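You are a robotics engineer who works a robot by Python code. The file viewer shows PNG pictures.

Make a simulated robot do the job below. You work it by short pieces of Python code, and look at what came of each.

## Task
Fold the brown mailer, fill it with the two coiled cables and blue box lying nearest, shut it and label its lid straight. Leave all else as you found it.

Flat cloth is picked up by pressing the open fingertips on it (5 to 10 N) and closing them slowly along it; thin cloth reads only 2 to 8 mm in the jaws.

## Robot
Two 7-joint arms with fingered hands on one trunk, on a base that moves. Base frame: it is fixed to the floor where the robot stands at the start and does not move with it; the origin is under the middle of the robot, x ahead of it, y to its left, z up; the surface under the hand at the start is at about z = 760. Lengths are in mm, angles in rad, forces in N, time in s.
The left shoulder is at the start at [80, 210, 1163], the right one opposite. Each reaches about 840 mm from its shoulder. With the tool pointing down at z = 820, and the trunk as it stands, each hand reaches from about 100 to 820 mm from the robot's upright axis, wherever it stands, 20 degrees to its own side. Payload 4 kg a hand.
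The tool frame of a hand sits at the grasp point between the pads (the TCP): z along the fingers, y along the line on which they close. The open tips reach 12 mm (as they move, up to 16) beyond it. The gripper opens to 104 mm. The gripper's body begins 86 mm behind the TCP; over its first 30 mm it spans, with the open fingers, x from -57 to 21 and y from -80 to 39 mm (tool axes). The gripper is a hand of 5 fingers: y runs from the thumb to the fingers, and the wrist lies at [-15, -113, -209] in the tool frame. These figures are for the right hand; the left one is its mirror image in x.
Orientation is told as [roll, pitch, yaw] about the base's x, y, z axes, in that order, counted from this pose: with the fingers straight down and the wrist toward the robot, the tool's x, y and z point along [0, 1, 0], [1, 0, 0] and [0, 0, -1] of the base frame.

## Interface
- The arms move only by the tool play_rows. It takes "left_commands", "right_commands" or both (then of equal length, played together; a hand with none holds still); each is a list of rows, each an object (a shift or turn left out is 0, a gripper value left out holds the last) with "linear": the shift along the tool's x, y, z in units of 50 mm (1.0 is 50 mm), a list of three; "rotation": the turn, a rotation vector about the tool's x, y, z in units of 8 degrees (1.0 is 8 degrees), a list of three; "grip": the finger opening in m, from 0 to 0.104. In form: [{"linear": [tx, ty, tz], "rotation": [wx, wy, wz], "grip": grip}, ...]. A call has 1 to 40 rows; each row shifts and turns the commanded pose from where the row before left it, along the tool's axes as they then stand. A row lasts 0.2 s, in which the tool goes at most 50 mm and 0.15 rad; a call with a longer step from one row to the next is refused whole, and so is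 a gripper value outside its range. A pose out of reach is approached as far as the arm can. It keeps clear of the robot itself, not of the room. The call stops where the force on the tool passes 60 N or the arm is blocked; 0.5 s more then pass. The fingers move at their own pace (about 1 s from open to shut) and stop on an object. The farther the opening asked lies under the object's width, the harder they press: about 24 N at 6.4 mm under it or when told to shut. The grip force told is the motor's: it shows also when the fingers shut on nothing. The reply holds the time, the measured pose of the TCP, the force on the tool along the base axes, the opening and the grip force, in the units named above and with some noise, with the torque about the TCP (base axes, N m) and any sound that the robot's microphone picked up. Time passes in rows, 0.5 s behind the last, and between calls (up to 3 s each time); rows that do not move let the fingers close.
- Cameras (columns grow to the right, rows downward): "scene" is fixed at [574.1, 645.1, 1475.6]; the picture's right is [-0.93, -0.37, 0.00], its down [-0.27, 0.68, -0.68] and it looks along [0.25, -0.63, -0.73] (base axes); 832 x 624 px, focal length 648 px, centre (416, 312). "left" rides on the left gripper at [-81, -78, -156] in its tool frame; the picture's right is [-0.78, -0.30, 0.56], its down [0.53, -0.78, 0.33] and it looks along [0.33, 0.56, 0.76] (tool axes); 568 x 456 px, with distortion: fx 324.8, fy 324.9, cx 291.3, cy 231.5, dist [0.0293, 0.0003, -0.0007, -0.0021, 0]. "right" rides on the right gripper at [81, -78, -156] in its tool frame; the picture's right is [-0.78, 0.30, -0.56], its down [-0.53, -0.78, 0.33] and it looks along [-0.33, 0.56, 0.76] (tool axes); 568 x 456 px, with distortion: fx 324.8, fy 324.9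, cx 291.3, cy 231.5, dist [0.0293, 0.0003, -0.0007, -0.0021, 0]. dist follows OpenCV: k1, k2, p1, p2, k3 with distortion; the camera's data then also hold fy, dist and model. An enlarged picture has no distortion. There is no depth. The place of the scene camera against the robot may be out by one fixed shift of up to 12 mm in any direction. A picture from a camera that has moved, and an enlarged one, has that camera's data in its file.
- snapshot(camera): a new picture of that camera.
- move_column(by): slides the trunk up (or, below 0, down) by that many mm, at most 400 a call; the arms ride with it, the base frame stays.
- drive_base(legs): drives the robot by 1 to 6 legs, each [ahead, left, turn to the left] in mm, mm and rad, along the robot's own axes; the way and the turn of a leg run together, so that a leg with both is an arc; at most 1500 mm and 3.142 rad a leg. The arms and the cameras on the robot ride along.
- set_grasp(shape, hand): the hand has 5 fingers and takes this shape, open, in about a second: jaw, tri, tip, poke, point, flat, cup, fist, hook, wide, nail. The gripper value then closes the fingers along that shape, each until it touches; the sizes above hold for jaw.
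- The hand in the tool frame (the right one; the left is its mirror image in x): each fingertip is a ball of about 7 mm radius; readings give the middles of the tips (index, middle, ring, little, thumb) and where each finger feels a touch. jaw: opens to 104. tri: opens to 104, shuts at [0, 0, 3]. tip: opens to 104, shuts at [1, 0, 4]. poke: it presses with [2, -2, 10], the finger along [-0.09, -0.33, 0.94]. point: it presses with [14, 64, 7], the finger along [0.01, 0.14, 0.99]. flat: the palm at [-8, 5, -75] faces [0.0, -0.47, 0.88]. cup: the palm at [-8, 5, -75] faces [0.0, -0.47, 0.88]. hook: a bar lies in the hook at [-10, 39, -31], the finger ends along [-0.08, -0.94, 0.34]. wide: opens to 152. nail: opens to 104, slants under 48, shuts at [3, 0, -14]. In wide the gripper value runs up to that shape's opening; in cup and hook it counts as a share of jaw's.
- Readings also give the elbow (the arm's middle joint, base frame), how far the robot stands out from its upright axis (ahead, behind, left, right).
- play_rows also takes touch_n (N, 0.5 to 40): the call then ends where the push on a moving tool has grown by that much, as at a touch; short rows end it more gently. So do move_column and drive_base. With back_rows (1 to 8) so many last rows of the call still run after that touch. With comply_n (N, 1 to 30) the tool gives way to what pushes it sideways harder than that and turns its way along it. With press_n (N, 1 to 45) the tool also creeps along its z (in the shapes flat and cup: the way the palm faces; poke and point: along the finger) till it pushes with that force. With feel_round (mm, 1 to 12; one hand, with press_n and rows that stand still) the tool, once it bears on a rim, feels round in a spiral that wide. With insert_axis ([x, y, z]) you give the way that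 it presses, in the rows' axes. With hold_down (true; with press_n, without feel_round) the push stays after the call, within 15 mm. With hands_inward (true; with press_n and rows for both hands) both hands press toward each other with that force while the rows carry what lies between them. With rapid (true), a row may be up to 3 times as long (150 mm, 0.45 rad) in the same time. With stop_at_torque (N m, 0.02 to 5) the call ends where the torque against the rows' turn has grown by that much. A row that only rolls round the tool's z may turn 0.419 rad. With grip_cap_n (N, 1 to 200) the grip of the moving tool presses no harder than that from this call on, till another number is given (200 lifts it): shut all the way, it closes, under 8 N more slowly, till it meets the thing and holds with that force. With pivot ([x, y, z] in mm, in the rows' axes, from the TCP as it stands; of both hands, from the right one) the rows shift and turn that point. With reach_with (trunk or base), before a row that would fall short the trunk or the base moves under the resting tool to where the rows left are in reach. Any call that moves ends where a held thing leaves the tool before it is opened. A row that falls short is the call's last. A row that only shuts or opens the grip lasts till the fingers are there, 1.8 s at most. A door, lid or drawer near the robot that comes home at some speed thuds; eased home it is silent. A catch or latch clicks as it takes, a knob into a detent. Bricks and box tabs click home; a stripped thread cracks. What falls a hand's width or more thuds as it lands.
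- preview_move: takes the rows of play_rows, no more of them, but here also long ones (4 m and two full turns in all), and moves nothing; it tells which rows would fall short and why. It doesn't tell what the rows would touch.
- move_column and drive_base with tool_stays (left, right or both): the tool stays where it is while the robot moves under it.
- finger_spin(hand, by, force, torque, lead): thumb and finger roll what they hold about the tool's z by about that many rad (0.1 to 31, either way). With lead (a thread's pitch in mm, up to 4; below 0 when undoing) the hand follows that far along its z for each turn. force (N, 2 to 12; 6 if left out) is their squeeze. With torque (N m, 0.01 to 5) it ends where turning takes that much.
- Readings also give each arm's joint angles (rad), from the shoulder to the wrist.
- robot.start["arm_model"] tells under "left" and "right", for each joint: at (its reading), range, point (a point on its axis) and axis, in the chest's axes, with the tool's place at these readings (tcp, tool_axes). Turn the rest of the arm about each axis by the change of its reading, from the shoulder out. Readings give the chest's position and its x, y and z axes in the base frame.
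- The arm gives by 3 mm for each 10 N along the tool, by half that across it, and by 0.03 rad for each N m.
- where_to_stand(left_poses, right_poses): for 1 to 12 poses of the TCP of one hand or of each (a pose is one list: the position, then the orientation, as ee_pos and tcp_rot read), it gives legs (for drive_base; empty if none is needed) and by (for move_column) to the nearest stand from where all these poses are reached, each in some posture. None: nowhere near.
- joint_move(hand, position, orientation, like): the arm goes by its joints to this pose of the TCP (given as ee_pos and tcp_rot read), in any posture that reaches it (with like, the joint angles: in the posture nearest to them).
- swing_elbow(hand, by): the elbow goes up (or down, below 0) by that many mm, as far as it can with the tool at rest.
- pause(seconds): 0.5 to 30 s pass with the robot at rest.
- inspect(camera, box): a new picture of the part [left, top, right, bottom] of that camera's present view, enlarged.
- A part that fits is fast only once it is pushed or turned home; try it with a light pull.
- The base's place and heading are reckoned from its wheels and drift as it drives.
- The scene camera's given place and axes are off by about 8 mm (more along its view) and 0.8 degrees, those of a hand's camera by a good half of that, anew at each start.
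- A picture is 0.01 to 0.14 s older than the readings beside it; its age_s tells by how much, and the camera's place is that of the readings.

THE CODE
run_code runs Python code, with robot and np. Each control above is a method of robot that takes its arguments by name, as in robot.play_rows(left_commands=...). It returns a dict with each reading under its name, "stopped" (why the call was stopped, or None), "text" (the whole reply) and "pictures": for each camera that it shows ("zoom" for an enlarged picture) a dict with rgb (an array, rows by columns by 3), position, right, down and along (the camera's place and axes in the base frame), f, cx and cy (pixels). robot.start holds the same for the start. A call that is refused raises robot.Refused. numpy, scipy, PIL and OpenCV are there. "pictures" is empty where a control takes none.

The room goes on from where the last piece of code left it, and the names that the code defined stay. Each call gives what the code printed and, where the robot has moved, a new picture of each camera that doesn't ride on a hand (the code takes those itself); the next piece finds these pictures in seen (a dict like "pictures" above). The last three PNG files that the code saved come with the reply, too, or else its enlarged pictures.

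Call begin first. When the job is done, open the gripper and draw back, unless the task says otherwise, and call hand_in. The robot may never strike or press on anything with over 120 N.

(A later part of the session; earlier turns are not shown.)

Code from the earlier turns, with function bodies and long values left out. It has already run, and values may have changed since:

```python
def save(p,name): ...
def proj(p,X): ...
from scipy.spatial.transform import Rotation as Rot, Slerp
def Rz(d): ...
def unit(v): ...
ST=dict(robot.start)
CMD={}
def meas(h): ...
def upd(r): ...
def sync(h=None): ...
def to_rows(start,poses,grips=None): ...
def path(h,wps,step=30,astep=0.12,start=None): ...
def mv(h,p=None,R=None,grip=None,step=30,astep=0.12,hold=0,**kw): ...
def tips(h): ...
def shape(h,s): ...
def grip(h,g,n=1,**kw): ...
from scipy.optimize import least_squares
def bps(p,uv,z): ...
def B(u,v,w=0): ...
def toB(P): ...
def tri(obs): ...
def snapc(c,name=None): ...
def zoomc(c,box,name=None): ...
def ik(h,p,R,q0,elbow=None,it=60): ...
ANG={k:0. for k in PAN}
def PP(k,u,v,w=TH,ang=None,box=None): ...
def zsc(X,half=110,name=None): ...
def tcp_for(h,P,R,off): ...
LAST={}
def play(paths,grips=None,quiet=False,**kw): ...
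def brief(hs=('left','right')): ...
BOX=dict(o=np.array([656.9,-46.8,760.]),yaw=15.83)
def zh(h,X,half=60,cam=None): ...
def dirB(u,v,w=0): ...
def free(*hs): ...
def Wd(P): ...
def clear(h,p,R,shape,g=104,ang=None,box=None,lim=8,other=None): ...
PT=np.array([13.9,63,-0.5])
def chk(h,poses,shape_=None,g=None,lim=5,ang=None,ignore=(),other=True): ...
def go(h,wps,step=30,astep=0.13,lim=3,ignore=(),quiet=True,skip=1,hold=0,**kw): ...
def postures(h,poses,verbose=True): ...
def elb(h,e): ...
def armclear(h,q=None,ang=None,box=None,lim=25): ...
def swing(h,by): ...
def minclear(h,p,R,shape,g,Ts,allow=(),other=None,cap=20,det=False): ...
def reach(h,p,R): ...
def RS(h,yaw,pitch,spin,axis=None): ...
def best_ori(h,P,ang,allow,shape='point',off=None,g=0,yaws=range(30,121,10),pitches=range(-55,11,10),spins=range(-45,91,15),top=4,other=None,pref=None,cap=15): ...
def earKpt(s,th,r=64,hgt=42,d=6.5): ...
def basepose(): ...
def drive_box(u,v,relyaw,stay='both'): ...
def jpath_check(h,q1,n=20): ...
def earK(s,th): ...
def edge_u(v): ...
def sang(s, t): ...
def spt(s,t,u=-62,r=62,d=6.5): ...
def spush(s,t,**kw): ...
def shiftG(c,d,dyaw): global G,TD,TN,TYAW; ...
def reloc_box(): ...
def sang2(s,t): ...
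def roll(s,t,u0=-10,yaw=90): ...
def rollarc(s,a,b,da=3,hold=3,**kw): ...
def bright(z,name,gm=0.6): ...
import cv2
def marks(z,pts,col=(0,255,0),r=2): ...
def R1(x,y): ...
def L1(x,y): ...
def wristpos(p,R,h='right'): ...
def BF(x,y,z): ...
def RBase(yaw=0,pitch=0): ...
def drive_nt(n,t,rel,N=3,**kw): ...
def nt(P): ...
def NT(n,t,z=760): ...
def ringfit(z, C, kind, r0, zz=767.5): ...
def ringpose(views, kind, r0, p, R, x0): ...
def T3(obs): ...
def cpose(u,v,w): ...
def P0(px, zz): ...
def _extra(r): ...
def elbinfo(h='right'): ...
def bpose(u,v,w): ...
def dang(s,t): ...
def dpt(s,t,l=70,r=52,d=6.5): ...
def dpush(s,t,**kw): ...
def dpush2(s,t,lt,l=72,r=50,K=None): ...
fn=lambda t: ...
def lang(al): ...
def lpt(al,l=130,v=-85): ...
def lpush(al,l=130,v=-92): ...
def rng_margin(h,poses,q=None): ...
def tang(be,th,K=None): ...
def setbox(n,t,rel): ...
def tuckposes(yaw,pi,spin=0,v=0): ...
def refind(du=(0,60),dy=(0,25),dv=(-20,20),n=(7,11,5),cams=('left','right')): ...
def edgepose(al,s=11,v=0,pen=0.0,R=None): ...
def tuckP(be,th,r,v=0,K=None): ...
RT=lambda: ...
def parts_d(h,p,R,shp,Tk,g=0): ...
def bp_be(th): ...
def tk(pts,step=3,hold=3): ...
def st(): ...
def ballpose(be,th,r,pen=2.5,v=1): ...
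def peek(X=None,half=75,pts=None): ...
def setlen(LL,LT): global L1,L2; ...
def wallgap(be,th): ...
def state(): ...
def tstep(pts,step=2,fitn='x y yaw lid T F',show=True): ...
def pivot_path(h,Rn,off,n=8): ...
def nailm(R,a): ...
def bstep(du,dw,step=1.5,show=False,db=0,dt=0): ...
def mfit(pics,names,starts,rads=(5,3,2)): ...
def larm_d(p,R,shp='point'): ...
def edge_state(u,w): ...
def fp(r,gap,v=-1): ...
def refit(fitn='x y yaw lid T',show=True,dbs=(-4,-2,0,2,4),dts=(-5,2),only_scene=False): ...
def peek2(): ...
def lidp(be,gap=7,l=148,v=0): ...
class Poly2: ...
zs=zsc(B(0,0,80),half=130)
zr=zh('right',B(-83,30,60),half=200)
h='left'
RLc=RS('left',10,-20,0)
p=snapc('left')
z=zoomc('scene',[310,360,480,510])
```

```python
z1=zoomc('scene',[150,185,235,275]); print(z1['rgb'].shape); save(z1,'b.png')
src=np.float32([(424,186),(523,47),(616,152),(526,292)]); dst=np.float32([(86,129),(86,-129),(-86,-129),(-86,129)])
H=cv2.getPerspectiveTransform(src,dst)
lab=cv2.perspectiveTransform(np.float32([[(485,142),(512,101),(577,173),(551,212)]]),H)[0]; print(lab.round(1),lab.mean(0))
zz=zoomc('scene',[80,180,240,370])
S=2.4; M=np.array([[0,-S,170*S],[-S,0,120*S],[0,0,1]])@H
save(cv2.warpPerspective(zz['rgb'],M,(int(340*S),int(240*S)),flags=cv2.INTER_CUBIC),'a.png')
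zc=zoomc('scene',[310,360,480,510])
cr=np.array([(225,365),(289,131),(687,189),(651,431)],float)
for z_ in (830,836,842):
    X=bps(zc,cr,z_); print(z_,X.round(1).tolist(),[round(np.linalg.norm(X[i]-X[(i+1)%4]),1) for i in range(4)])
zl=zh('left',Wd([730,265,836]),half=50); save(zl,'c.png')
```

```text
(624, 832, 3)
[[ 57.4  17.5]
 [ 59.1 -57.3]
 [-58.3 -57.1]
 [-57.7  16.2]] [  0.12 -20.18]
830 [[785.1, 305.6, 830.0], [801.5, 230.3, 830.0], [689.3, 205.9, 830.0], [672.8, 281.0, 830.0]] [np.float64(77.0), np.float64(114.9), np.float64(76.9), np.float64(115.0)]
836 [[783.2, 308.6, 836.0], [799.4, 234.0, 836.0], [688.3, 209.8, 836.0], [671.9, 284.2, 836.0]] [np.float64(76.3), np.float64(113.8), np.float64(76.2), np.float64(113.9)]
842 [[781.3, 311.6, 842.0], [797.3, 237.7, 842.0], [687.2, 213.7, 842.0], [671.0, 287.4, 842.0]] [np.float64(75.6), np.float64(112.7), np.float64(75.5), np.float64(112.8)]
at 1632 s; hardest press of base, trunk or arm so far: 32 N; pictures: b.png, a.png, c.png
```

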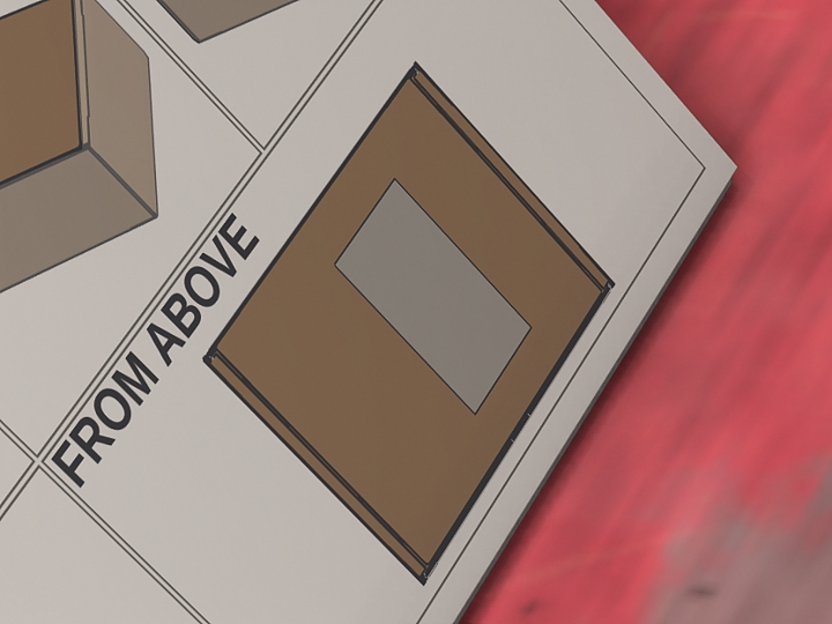

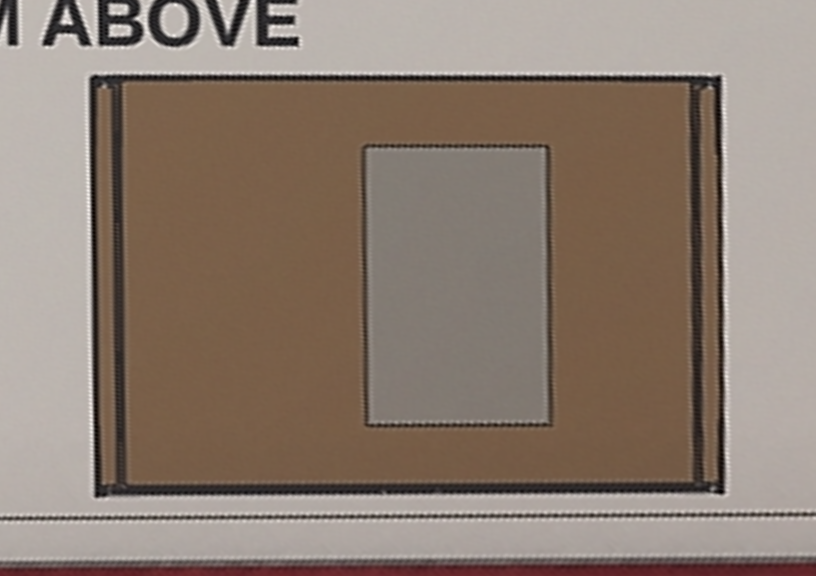

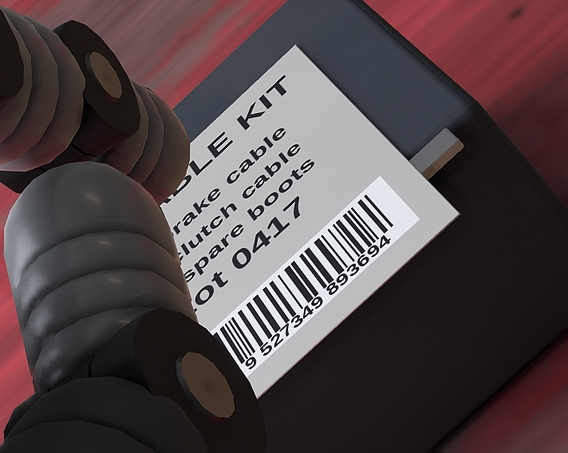

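```python
Xb=tri([(zc,(289,131)),(zl,(296,45))]); Xf=tri([(zc,(687,189)),(zl,(460,214))]); print(Xb,Xf)
print('bar corner',tri([(zc,(607,144)),(zl,(464,142))]))
X=bps(zc,cr,836.); LD=unit((X[0]+X[1]-X[2]-X[3])/2); LE=(X[2]+X[3])/2; LY=np.degrees(np.arctan2(LD[1],LD[0])); print(LE,LY)
def Rflip(yaw,tilt=0):
    z=Rz(yaw)@np.array([np.cos(np.radians(tilt)),0,-np.sin(np.radians(tilt))]); y=Rz(yaw)@np.array([-np.sin(np.radians(tilt)),0,-np.cos(np.radians(tilt))])
    return np.stack([np.cross(y,z),y,z],1)
h='left'
poses=[(LE-LD*80+[0,0,40],Rflip(LY)),(LE+LD*8,Rflip(LY)),(LE-LD*80+[0,0,70],Rflip(LY)),(B(-47,100,170),Rflip(BOX['yaw'],10)),(B(-47,-20,115),Rflip(BOX['yaw'],18))]
print([round(reach(h,*p)) for p in poses]); elbinfo(h)
o=postures(h,poses)
for q0 in ([0.3,1.0,-0.7,1.2,2.4,-0.6,1.5],[0.3,1.0,-0.7,1.2,-0.7,0.6,-1.6],[0.3,1.0,-0.7,1.2,0,-0.8,2.8],[0.3,1.0,-0.7,1.2,0,-0.8,-2.8],[0.3,1.0,-0.7,1.2,2.8,0.8,0],[0.3,1.0,-0.7,1.2,-2.8,0.8,0]):
    q,e=ik(h,*poses[0],np.array(q0),elbow=elb(h,(200,380,-170))); print(q.round(2),round(e,1),rng_margin(h,path(h,poses[1:],40,0.2,start=poses[0]),q))
```

```text
(array([799.38, 234.12, 836.36]), [np.float64(0.4), np.float64(0.3)]) (array([687.96, 210.77, 837.21]), [np.float64(0.5), np.float64(0.7)])
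bar corner (array([714.41, 203.46, 834.66]), [np.float64(0.9), np.float64(1.2)])
[680.08 247.04 836.  ] 12.302321734640053
[443, 540, 432, 250, 328]
  left q [1.662, 1.44, -1.676, 1.765, 1.072, -0.532, 0.421] elbow [-220.  333.] 1137 chest 1175 reach 352
0.41 [ 1.1   1.44 -2.1   1.35  0.34 -0.55 -1.56] 0.0 [199. 484. -29.] 1084
0.41 [ 1.22  1.09 -1.67  1.35  0.37 -0.68 -2.16] 0.0 [ 152.  467. -136.] 997
0.36 [ 1.2   0.84 -1.35  1.35  0.32 -0.77 -2.52] 0.1 [ 140.  422. -203.] 942
0.31 [ 1.15  0.73 -1.17  1.35  0.29 -0.8  -2.67] 0.2 [ 141.  395. -228.] 916
0.17 [ 1.09  0.65 -1.01  1.35  0.26 -0.83 -2.78] 0.5 [ 144.  372. -244.] 891
0.06 [ 1.1   1.43 -2.09  1.35 -2.8   0.55  1.56] 0.0 [196. 484. -32.] 1070
[ 0.39  0.47  0.1   1.35  0.09 -0.9   2.97] 0.1 (np.float64(0.03), np.float64(0.0), 885, array([-1.4 ,  0.92,  1.61,  1.86, -0.84, -1.11,  2.97]))
[ 1.18  0.79 -1.28  1.35 -2.83  0.78  0.56] 0.0 (np.float64(0.03), np.float64(0.0), 963, array([ 0.7 ,  0.93, -1.62,  1.86, -2.8 ,  1.58,  1.35]))
[ 0.39  0.47  0.1   1.35  0.09 -0.9   2.97] 0.1 (np.float64(0.03), np.float64(0.0), 885, array([-1.4 ,  0.92,  1.61,  1.86, -0.84, -1.11,  2.97]))
[ 1.19  0.81 -1.3   1.35  0.32 -0.78 -2.56] 0.0 (np.float64(0.36), np.float64(0.0), 926, array([ 0.67,  0.64, -1.37,  1.86,  0.1 , -1.65, -2.08]))
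[-0.26  1.23  1.84  1.35  2.83  0.79 -1.39] 0.3 (np.float64(0.06), np.float64(0.0), 1049, array([-1.23,  1.54,  2.05,  1.86,  2.17,  0.59, -0.69]))
[ 1.19  0.81 -1.3   1.35 -2.83  0.78  0.58] 0.0 (np.float64(0.03), np.float64(0.0), 962, array([ 0.7 ,  0.93, -1.62,  1.86, -2.8 ,  1.58,  1.35]))
at 1632 s; hardest press of base, trunk or arm so far: 32 N; pictures: none, as the robot has not moved
```

```python
h='left'; LE[2]=836.6
shape(h,'tri'); grip(h,24,n=1,grip_cap_n=200,quiet=True); free(h)
Rf=Rflip(LY); pre=LE-LD*110+[0,0,70]
p,R=CMD[h]; AX=unit([0,0.47,0.88])
for sg in (1,-1):
    Rm=Rf@Rot.from_rotvec(AX*np.radians(90*sg)).as_matrix()
    P=path(h,[((p+pre)/2+[0,0,20],Rm),(pre,Rf)],30,0.13)
    print(sg,len(P),rng_margin(h,P),chk(h,P,lim=25),robot.preview_move(left_commands=to_rows(CMD[h],P[:40]))['text'][:80])
print(ST['left_fingertips'],ST['left_grip_width'])
```

```text
1 27 (np.float64(0.03), np.float64(0.0), 890, array([ 0.37,  0.41,  0.13,  1.54,  0.09, -1.03,  2.97])) {} every row is in reach
left fingertips at the last pose, as now bent (base frame)
-1 25 (np.float64(0.03), np.float64(0.0), 1144, array([ 0.91,  1.81, -2.54,  1.54,  0.16, -0.52, -0.83])) {} every row is in reach
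left fingertips at the last pose, as now bent (base frame)
[[-10.0, 19.0, 4.8], [8.6, 18.5, 2.6], [24.9, -6.8, -55.0], [36.4, -8.7, -61.4], [-0.2, -19.2, 3.4]] 25.2
at 1635 s; hardest press of base, trunk or arm so far: 32 N; pictures: scene
```

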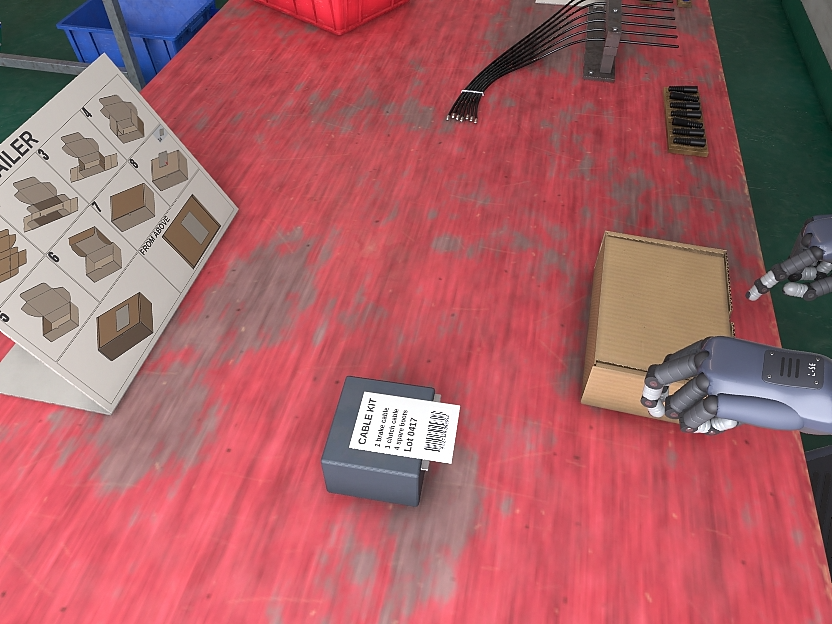

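```python
h='left'
swing(h,-70); elbinfo(h); sync(h)
p,R=CMD[h]; Rm=Rf@Rot.from_rotvec(AX*np.radians(-90)).as_matrix()
P=path(h,[((p+pre)/2+[0,0,20],Rm),(pre,Rf)],30,0.13); print(rng_margin(h,P))
go(h,[((p+pre)/2+[0,0,20],Rm),(pre,Rf)],hold=2); elbinfo(h); print(armclear(h))
pl=snapc('left'); save(marks(pl,[LE,*bps(zc,cr,836.6)]),'a.png')
```

```text
None [10.6, 327.3, 1076.4] [1.665, 1.25, -1.506, 1.766, 1.054, -0.71, 0.253]
  left q [1.665, 1.25, -1.506, 1.766, 1.054, -0.71, 0.253] elbow [-226.  320.] 1076 chest 1173 reach 352
(np.float64(0.13), np.float64(0.0), 1084, array([ 0.98,  1.77, -2.43,  1.54,  0.23, -0.53, -1.  ]))
  left q [1.056, 1.702, -2.318, 1.548, 0.284, -0.553, -1.187] elbow [-61. 252.] 1226 chest 1172 reach 404
{}
at 1641 s; hardest press of base, trunk or arm so far: 32 N; pictures: scene, a.png
```

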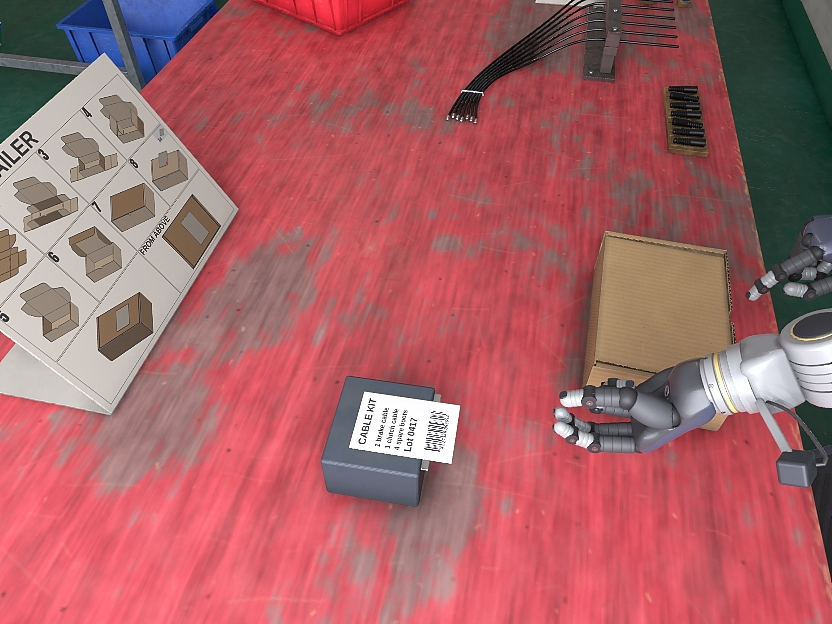

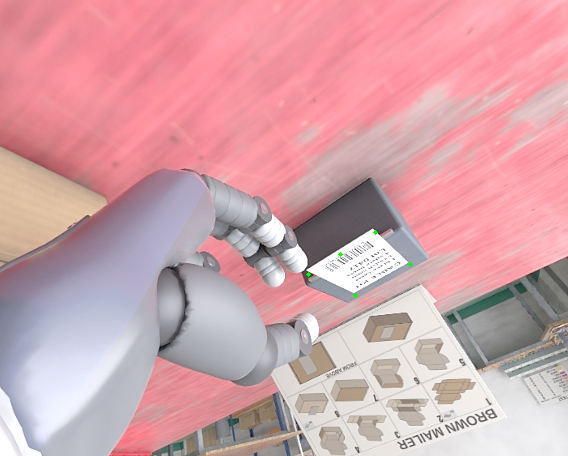

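```python
h='left'
swing(h,-120); sync(h); elbinfo(h)
go(h,[(LE-LD*60+[0,0,10],Rf),(LE-LD*28,Rf)],step=15,hold=3,ignore=('dispenser',)); free(h); elbinfo(h); print(armclear(h))
print((meas(h)[0]-LE)@Rz(LY), np.degrees(Rot.from_matrix(meas(h)[1]@Rf.T).as_rotvec()))
LC=bps(zc,cr,836.6)
zl=zh('left',LE+LD*10,half=110); save(marks(zl,[LE,*LC,*tips(h)[[0,1,4]]]),'a.png')
zs=zsc(LE,half=80); save(marks(zs,[LE,*LC,*tips(h)[[0,1,4]]]),'b.png')
```

```text
None [124.5, 312.5, 1101.2] [1.274, 1.318, -1.866, 1.548, 0.408, -0.716, -1.902]
  left q [1.274, 1.318, -1.866, 1.548, 0.408, -0.716, -1.902] elbow [-116.  286.] 1101 chest 1172 reach 404
  left q [1.002, 1.22, -1.868, 1.025, 0.438, -0.454, -1.934] elbow [-59. 232.] 1076 chest 1172 reach 505
{}
[-28.41   1.04   2.  ] [ 0.01 -0.22 -0.12]
at 1646 s; hardest press of base, trunk or arm so far: 32 N; pictures: scene, a.png, b.png
```

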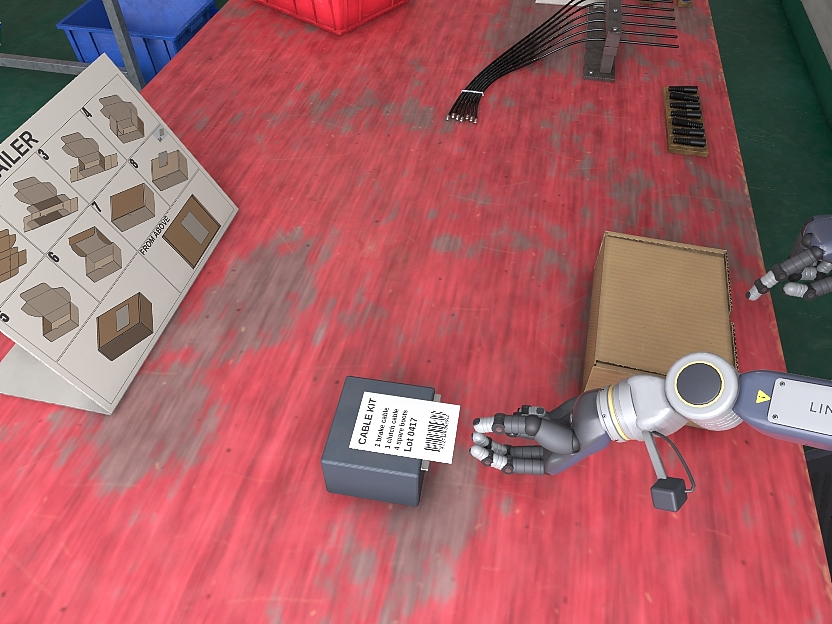

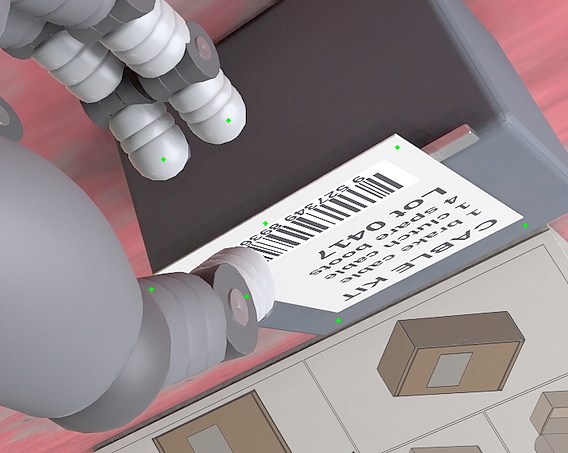

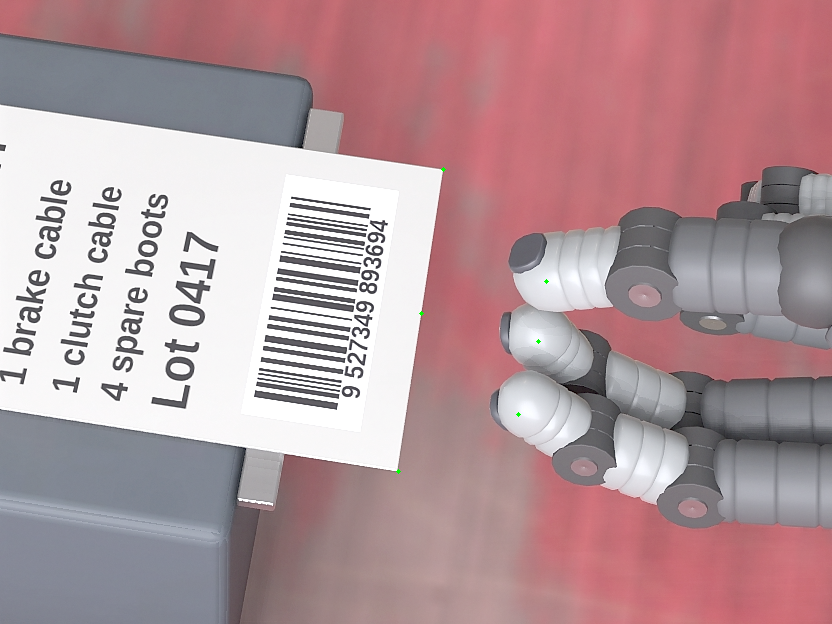

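```python
h='left'
tgt=LE+LD*5.5+[0,0,-1.8]
mv(h,tgt-LD*20,Rf,step=6,hold=1,quiet=True); mv(h,tgt,Rf,step=4,hold=3,quiet=True)
e=tgt-meas(h)[0]; print(e.round(1)); mv(h,CMD[h][0]+e*0.8,hold=3,quiet=True); print(((meas(h)[0]-LE)@Rz(LY)).round(1))
zs=zsc(LE,half=60); save(zs,'b.png')
play({h:[CMD[h]]*10},{h:[20,17,14,11,8,5,2,0,0,0]},grip_cap_n=12)
upd(robot.pause(seconds=0.6)); print(ST['left_grip_width'],ST['left_grip_force'],ST['left_fingertips'],ST['left_force'],LAST.get('left_touch'))
zl=zh('left',LE+LD*10,half=110); save(zl,'a.png')
zs=zsc(LE+LD*30,half=80); save(marks(zs,LC),'c.png')
```

```text
[-0.1 -3.  -3. ]
[ 5.2 -0.2 -0.4]
L box [230.1 257.5  76.5] Fbox [ 0. -0.  1.] g 4.5 12.7 err [0.1 1.1 4.1] touch imt elb z 1084.7
4.5 11.8 [[-7.7, 6.0, 2.2], [8.9, 6.2, 2.8], [25.3, -3.7, -66.0], [36.8, -6.4, -71.0], [0.3, -4.7, 2.2]] [-0.7, 0.0, 2.8] [[-7.6, 1.0, 2.1], [8.7, 1.3, 3.4], None, None, [0.3, 0.8, 1.2]]
at 1654 s; hardest press of base, trunk or arm so far: 32 N; pictures: scene, b.png, a.png, c.png
```

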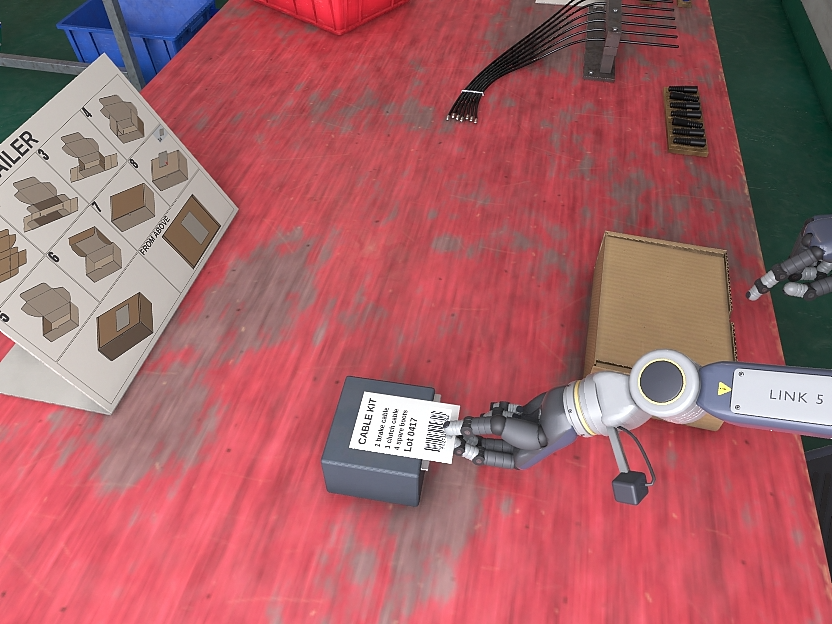

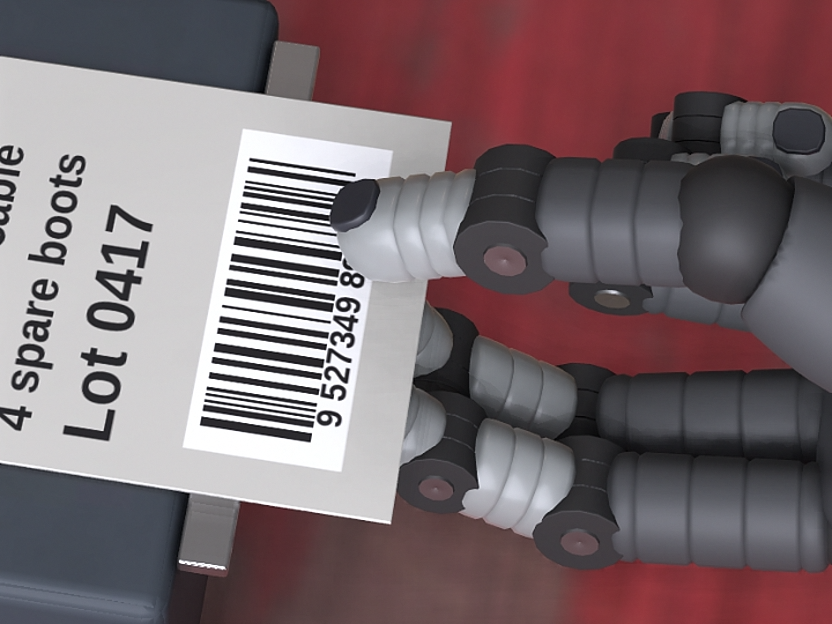

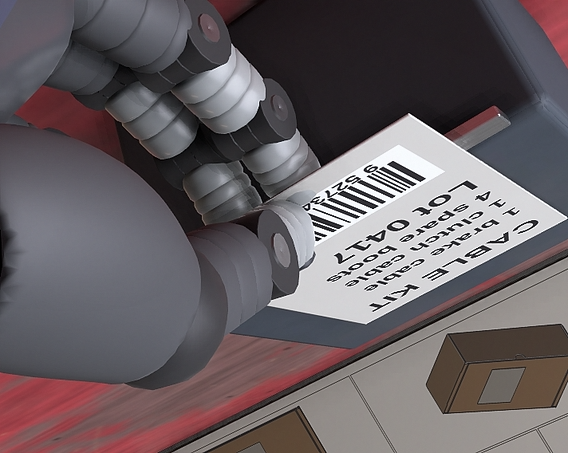

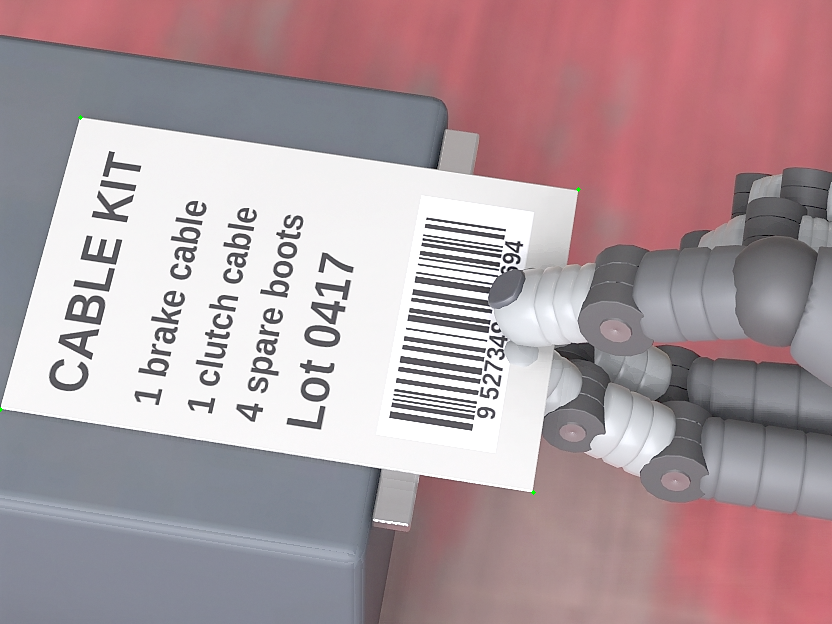

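```python
h='left'
mv(h,CMD[h][0]+[0,0,3],hold=2,quiet=True)
for i in range(6):
    r=mv(h,CMD[h][0]-LD*3+[0,0,0.6],step=1.5,hold=3,quiet=True)
    F=np.array(LAST['left_mean force'])@Rz(LY); print(i,((meas(h)[0]-LE)@Rz(LY)).round(1),F.round(1),ST['left_grip_width'],[t is not None for t in LAST['left_touch']])
    if np.linalg.norm(F)>9 or r['stopped']: break
zs=zsc(LE+LD*30,half=90); save(marks(zs,LC),'c.png')
```

```text
0 [ 2.  -1.3  2.1] [-0.4  0.1  0.2] 3.9 [True, True, False, False, True]
1 [-0.1 -0.5  2.8] [ 0.1  0.  -0.3] 3.9 [True, True, False, False, True]
2 [-3.6 -0.3  4.4] [0.  0.2 0. ] 3.9 [True, True, False, False, True]
3 [-6.6 -1.9  3.8] [-0.   0.  -0.4] 3.0 [True, True, False, False, True]
4 [-9.7  0.   4.1] [ 0.1  0.4 -0. ] 1.8 [True, True, False, False, True]
5 [-13.5  -0.5   5.7] [-0.2  0.1  0.1] 1.8 [True, True, False, False, True]
at 1664 s; hardest press of base, trunk or arm so far: 32 N; pictures: scene, c.png
```

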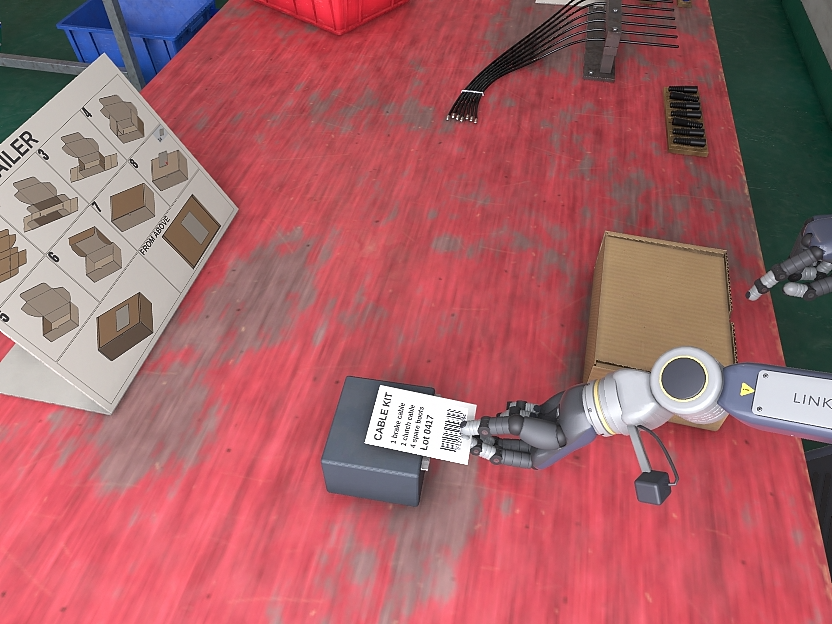

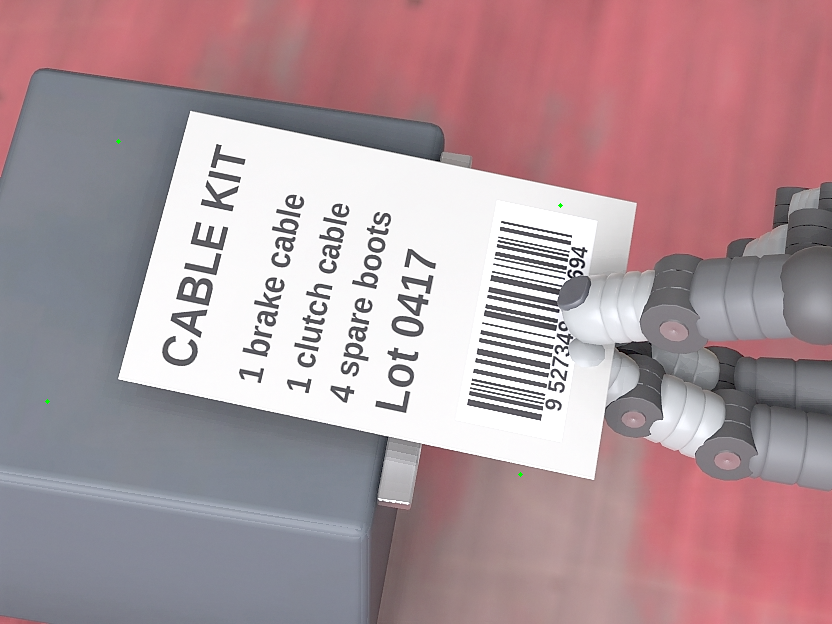

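```python
h='left'
mv(h,CMD[h][0]-LD*70+[0,0,60],step=10,hold=3); print(ST['left_grip_width'],ST['left_grip_force'],ST['left_fingertips'],LAST['left_touch'])
p,R=meas(h)
def lab_model(x):  # label corners in the tool frame: yaw, tilt, roll about the pinch, shifts
    Q=Rot.from_euler('yxz',x[:3],degrees=True).as_matrix()
    return np.array([[-38.1,0,106],[38.1,0,106],[38.1,0,-8],[-38.1,0,-8]])@Q.T+[x[3],x[4],x[5]+2.5]
LX=np.array([0,4.,0,0,0,0])
Cw=lab_model(LX)@R.T+p
zs=zsc(Cw.mean(0),half=90); zl=zh('left',Cw.mean(0),half=130)
save(marks(zs,Cw),'a.png'); save(marks(zl,Cw),'b.png')
```

```text
L box [141.2 249.2 142.6] Fbox [-0.1  0.2 -0.2] g 1.9 12.0 err [-1.1  0.4  3.6] touch imt elb z 1108.6
1.9 12.0 [[-7.5, 5.6, 2.1], [8.4, 5.6, 2.6], [25.3, -3.7, -66.0], [36.8, -6.4, -71.0], [-0.3, -4.4, 1.9]] [[-8.1, 1.5, 2.8], [8.7, 0.5, 2.2], None, None, [-1.7, 1.2, 2.5]]
at 1666 s; hardest press of base, trunk or arm so far: 32 N; pictures: scene, a.png, b.png
```

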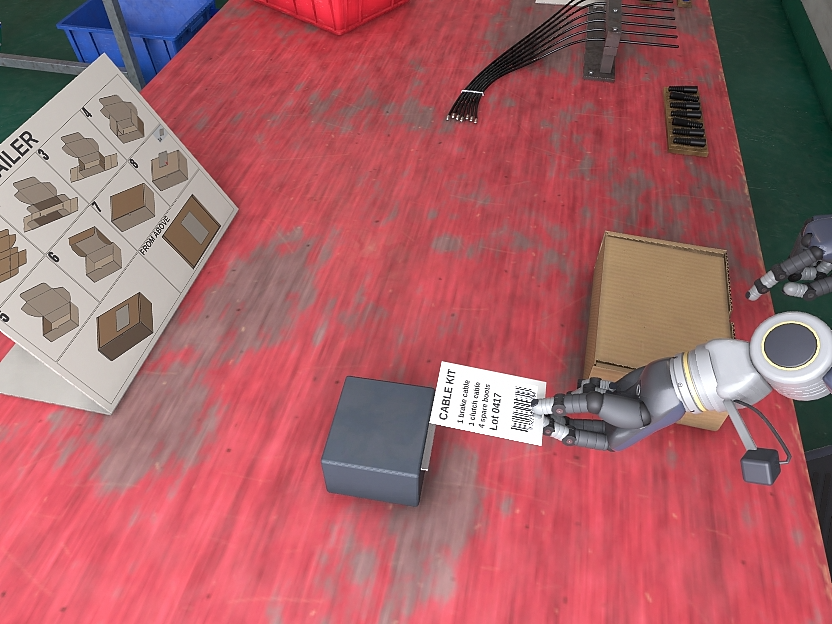

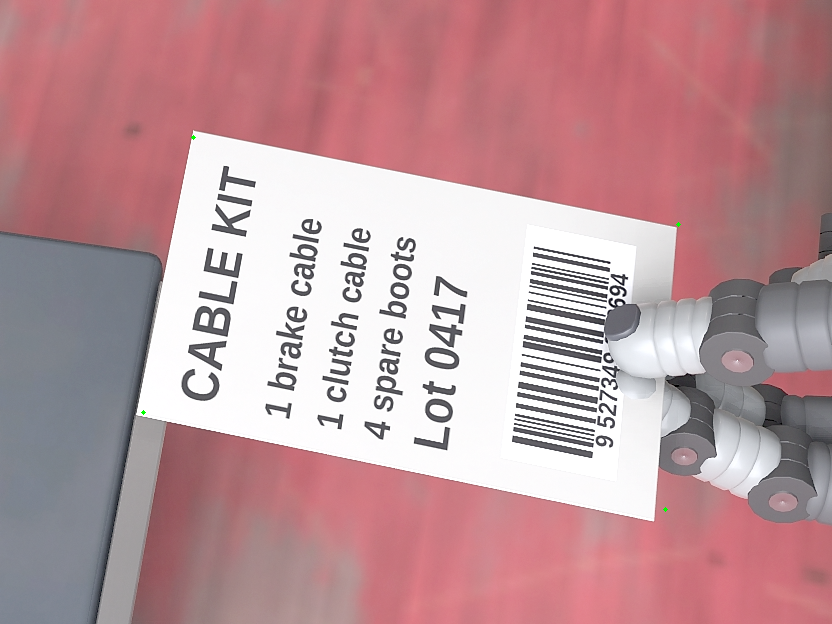

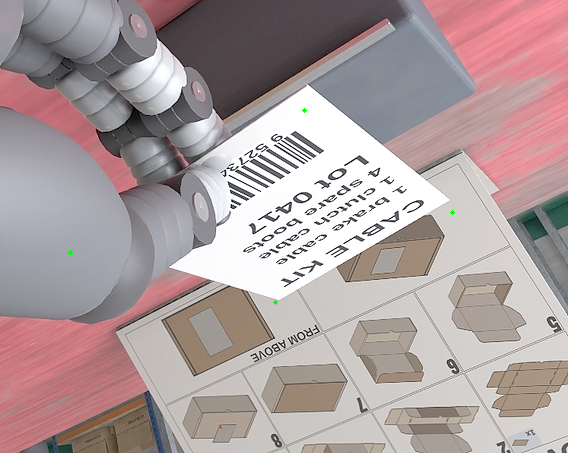

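```python
def lab_fit(obs,x0,p,R,w=None):
    def f(x):
        C=lab_model(x)@R.T+p; return np.concatenate([(proj(z,C[i])-uv)*np.linalg.norm(C[i]-z['position'])/z['f'] for z,i,uv in obs])
    s=least_squares(f,x0); print('label in hand',s.x.round(2),'res mm',np.abs(s.fun).max().round(2)); return s.x
obs=[(zs,0,(137,415)),(zs,1,(193,131)),(zs,2,(679,226)),(zs,3,(654,521))]
lab_fit(obs,LX,p,R)
LX=lab_fit(obs+[(zl,3,(307,86)),(zl,0,(448,201)),(zl,1,(277,300))],LX,p,R)
print(lab_model(LX).round(1))
def lab_pose(tilt,lift,uf=57,v=-20,x=None,yaw=0):
    # hand pose that puts the label's far edge at (uf,v), lift mm over the lid, near end raised by tilt
    x=LX if x is None else x; C=lab_model(x); Q=Rot.from_euler('yxz',x[:3],degrees=True).as_matrix()
    R=Rflip(BOX['yaw']+yaw,tilt)@Q.T; far=(C[0]+C[1])/2
    return B(uf,v,lidw(uf)+lift)-R@far,R
def lidw(u): return toB(PP('lid',162+83.9-u,0,0))[2]
print(lidw(57),lidw(-57))
for tilt in (10,14,18,22):
    P=lab_pose(tilt,0); print(tilt,toB(P[0]).round(1),clear('left',*P,'tri',0,lim=15),clear('left',*P,'tri',10,lim=6),round(reach('left',*P)),rng_margin('left',path('left',[lab_pose(tilt,60),P],40,0.2)))
```

```text
label in hand [ 1.24  4.09 -3.57 -1.21  0.98  0.85] res mm 0.22
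label in hand [ 1.13  4.1  -3.65 -1.42  2.17  0.88] res mm 1.62
[[-37.8  -3.2 109.8]
 [ 38.2  -7.9 108.3]
 [ 36.5   0.4  -5.3]
 [-39.6   5.1  -3.9]]
80.75723982247077 76.77869719838567
10 [-50.1 -21.6 102. ] {'rP-F': -3, 'rM-F': -2, 'mM-F': 1, 'lP-F': 2, 'iM-F': 2, 'mP-F': 2, 'rP-lid': 2, 'rP-T': 2, 'iP-F': 3, 'lM-F': 3, 'rM-lid': 3, 'rM-T': 3, 'mM-lid': 6, 'mM-T': 6, 'lP-lid': 7, 'lP-T': 7, 'iM-lid': 8, 'mD-lid': 8, 'lM-lid': 8, 'iM-T': 8, 'lM-T': 8, 'mP-lid': 9, 'iP-lid': 9, 'mP-T': 9, 'iP-T': 9, 'iD-lid': 10, 'mD-F': 13, 'iD-F': 14, 'mD-T': 14, 'iD-T': 15} {'iM-F': -4, 'rP-F': -3, 'iP-F': -2, 'mM-F': -2, 'rM-F': -2, 'mP-F': 1, 'lP-F': 2, 'iM-lid': 2, 'rP-lid': 2, 'mM-lid': 2, 'iM-T': 2, 'rP-T': 2, 'mM-T': 2, 'lM-F': 3, 'rM-lid': 3, 'rM-T': 3, 'iP-lid': 4, 'mD-lid': 4, 'iP-T': 4, 'iD-lid': 5} 335 (np.float64(0.38), np.float64(0.0), 1062, array([ 0.6 ,  1.18, -1.87,  1.83,  0.43, -1.51, -1.49]))
14 [-48.4 -21.6 109.4] {'rP-F': 3, 'rM-F': 4, 'lP-F': 8, 'lM-F': 9, 'mM-F': 10, 'rP-lid': 10, 'rP-T': 10, 'mP-F': 11, 'rM-lid': 11, 'rM-T': 11, 'iM-F': 12, 'iP-F': 12, 'lP-lid': 15, 'lP-T': 15} {'rP-F': 3, 'rM-F': 4} 336 (np.float64(0.4), np.float64(0.0), 1082, array([ 0.59,  1.25, -1.84,  1.82,  0.58, -1.49, -1.51]))
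18 [-46.1 -21.6 116.7] {'rP-F': 13, 'rM-F': 14} {} 340 (np.float64(0.43), np.float64(0.0), 1101, array([ 0.58,  1.32, -1.8 ,  1.81,  0.72, -1.47, -1.55]))
22 [-43.4 -21.6 123.8] {} {} 348 (np.float64(0.45), np.float64(0.0), 1113, array([ 0.58,  1.38, -1.78,  1.78,  0.86, -1.45, -1.6 ]))
at 1666 s; hardest press of base, trunk or arm so far: 32 N; pictures: none, as the robot has not moved
```

```python
h='right'; RR=RS(h,55,-10,0)
go(h,[(tcp_for(h,B(-90,-120,190),RS(h,30,-12,5),PT),RS(h,30,-12,5)),(tcp_for(h,B(10,-190,170),RR,PT),RR)],hold=1); elbinfo(h)
h='left'
P=lab_pose(17,70)
go(h,[(B(30,150,190),Rflip(BOX['yaw']+3,8)),P],step=20,astep=0.08,hold=2); brief(); elbinfo(h)
r=drive_box(-570,-40,2,stay='both'); elbinfo('left'); elbinfo('right')
print(ST['left_grip_width'],ST['left_fingertips'])
```

```text
right q [-0.094, 0.897, 0.096, 1.084, 0.675, -1.606, -1.052] elbow [-182. -407.] 971 chest 1173 reach 497
L box [-47.  -20.6 185.9] Fbox [ 0.1 -0.   0. ] g 2.1 12.0 err [-0.3  1.   1. ] touch imt elb z 1130.2
R box [ -15.  -245.1  158.1] Fbox [ 0.1 -0.4  0.1] g 96.4 0.0 err [-1.3  3.5 -0.5] touch - elb z 967.0
  left q [0.593, 1.435, -1.649, 1.901, 0.852, -1.606, -1.585] elbow [ 14. 137.] 1130 chest 1171 reach 319
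base to table edge -389 rel table yaw -1
L box [-46.4 -20.3 185.4] Fbox [ 0.4 -0.3  0.3] g 1.7 11.8 err [0.2 1.4 0.5] touch imt elb z 1132.3
R box [ -13.6 -244.8  156.5] Fbox [-0.5 -0.5 -0.3] g 96.4 0.1 err [ 0.1  3.9 -2.1] touch - elb z 924.9
None [-568.  -38.] 2.6 [602.0, 270.0, 332.0, 410.0]
  left q [0.166, 1.443, -1.616, 1.679, 0.873, -1.555, -1.669] elbow [-18. 144.] 1132 chest 1170 reach 373
  right q [0.19, 0.693, 0.243, 1.475, 0.663, -1.836, -1.042] elbow [-138. -374.] 925 chest 1170 reach 420
1.7 [[-8.0, 6.5, 2.6], [8.4, 5.6, 2.6], [25.3, -3.7, -66.0], [36.8, -6.4, -71.0], [-1.6, -4.4, 2.2]]
at 1678 s; hardest press of base, trunk or arm so far: 32 N; pictures: scene
```

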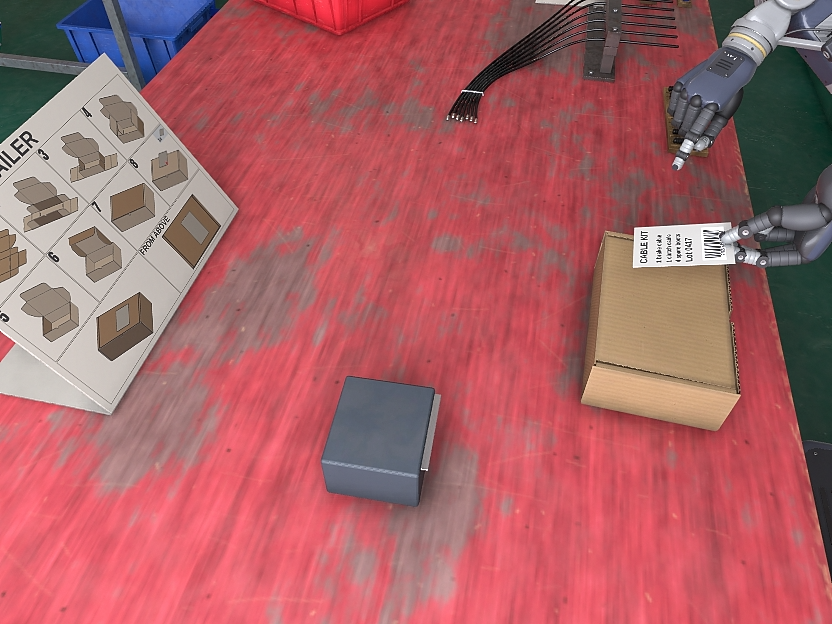

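```python
ANG['Dl']=102;ANG['Dr']=96
ps=look(save_=False,c=B(0,0,80),half=150)
for i in range(3): print(ps[i]['cam'],fit([ps[i]],'x y yaw',apply=False,verbose=True,rads=(8,5,3)))
ps=look(c=B(0,0,80),half=140)
```

```text
fit {'x': 490.5, 'y': -39.8, 'yaw': 7.8} n 401 med 0.76
scene [490.46 -39.76   7.83]
fit {'x': 486.0, 'y': -35.1, 'yaw': 8.2} n 193 med 0.85
left [486.01 -35.1    8.22]
fit {'x': 487.7, 'y': -35.2, 'yaw': 8.4} n 338 med 0.66
right [487.68 -35.23   8.35]
at 1678 s; hardest press of base, trunk or arm so far: 32 N; pictures: a.png, b.png
```

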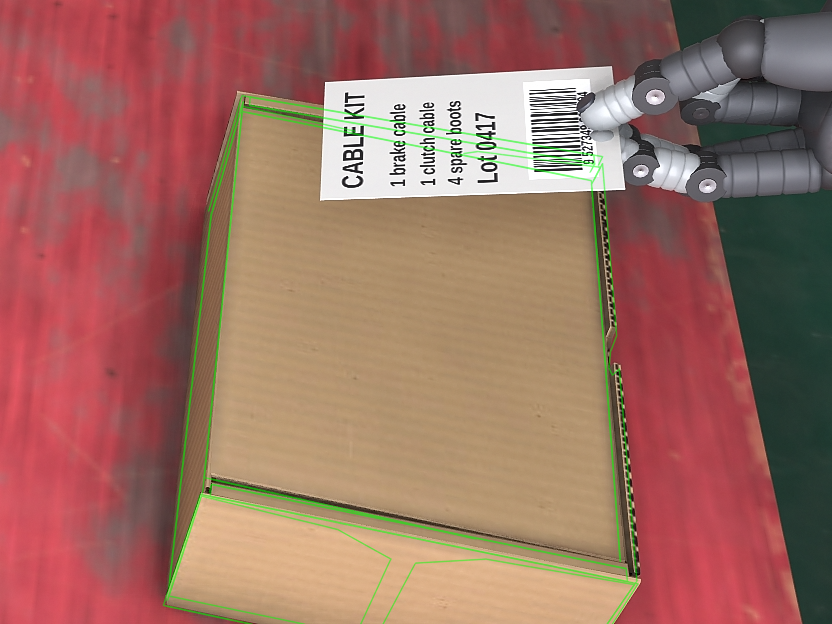

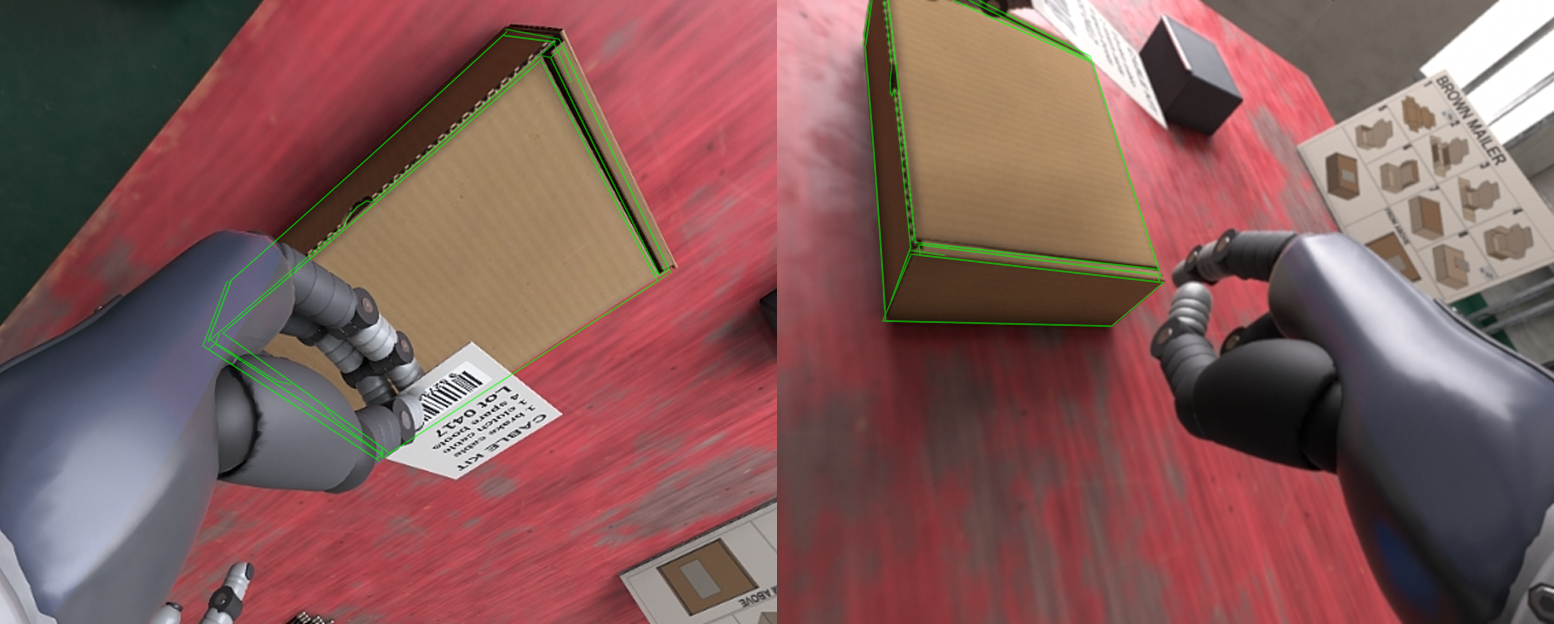

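```python
a=np.array([490.3,-39.3,7.4]); b=np.array([486.8,-35.2,7.9])
shiftG(np.array([a[0],a[1],0]),np.array([*(b-a)[:2],0]),(b-a)[2])
BOX['o']=np.array([b[0],b[1],760.]); BOX['yaw']=b[2]
h='left'; go(h,[lab_pose(17,12)],step=10,hold=3); free(h); brief(['left'])
zs=zsc(B(0,0,80),half=105); save(zs,'a.png')
p,R=meas(h); Cw=lab_model(LX)@R.T+p
zl=zh('left',Cw.mean(0),half=130); save(marks(zl,Cw),'b.png'); print(toB(Cw).round(1),proj(zs,Cw).round())
```

```text
L box [-46.6 -18.6 126.4] Fbox [ 0.4 -0.3  0. ] g 1.7 11.7 err [0. 0. 0.] touch imt elb z 1099.1
[[ 57.5  20.6  92.7]
 [ 57.1 -55.6  92.8]
 [-52.  -55.  125.6]
 [-51.7  21.2 125.5]] [[250. 299.]
 [261. 145.]
 [622. 132.]
 [632. 294.]]
at 1681 s; hardest press of base, trunk or arm so far: 32 N; pictures: scene, a.png, b.png
```

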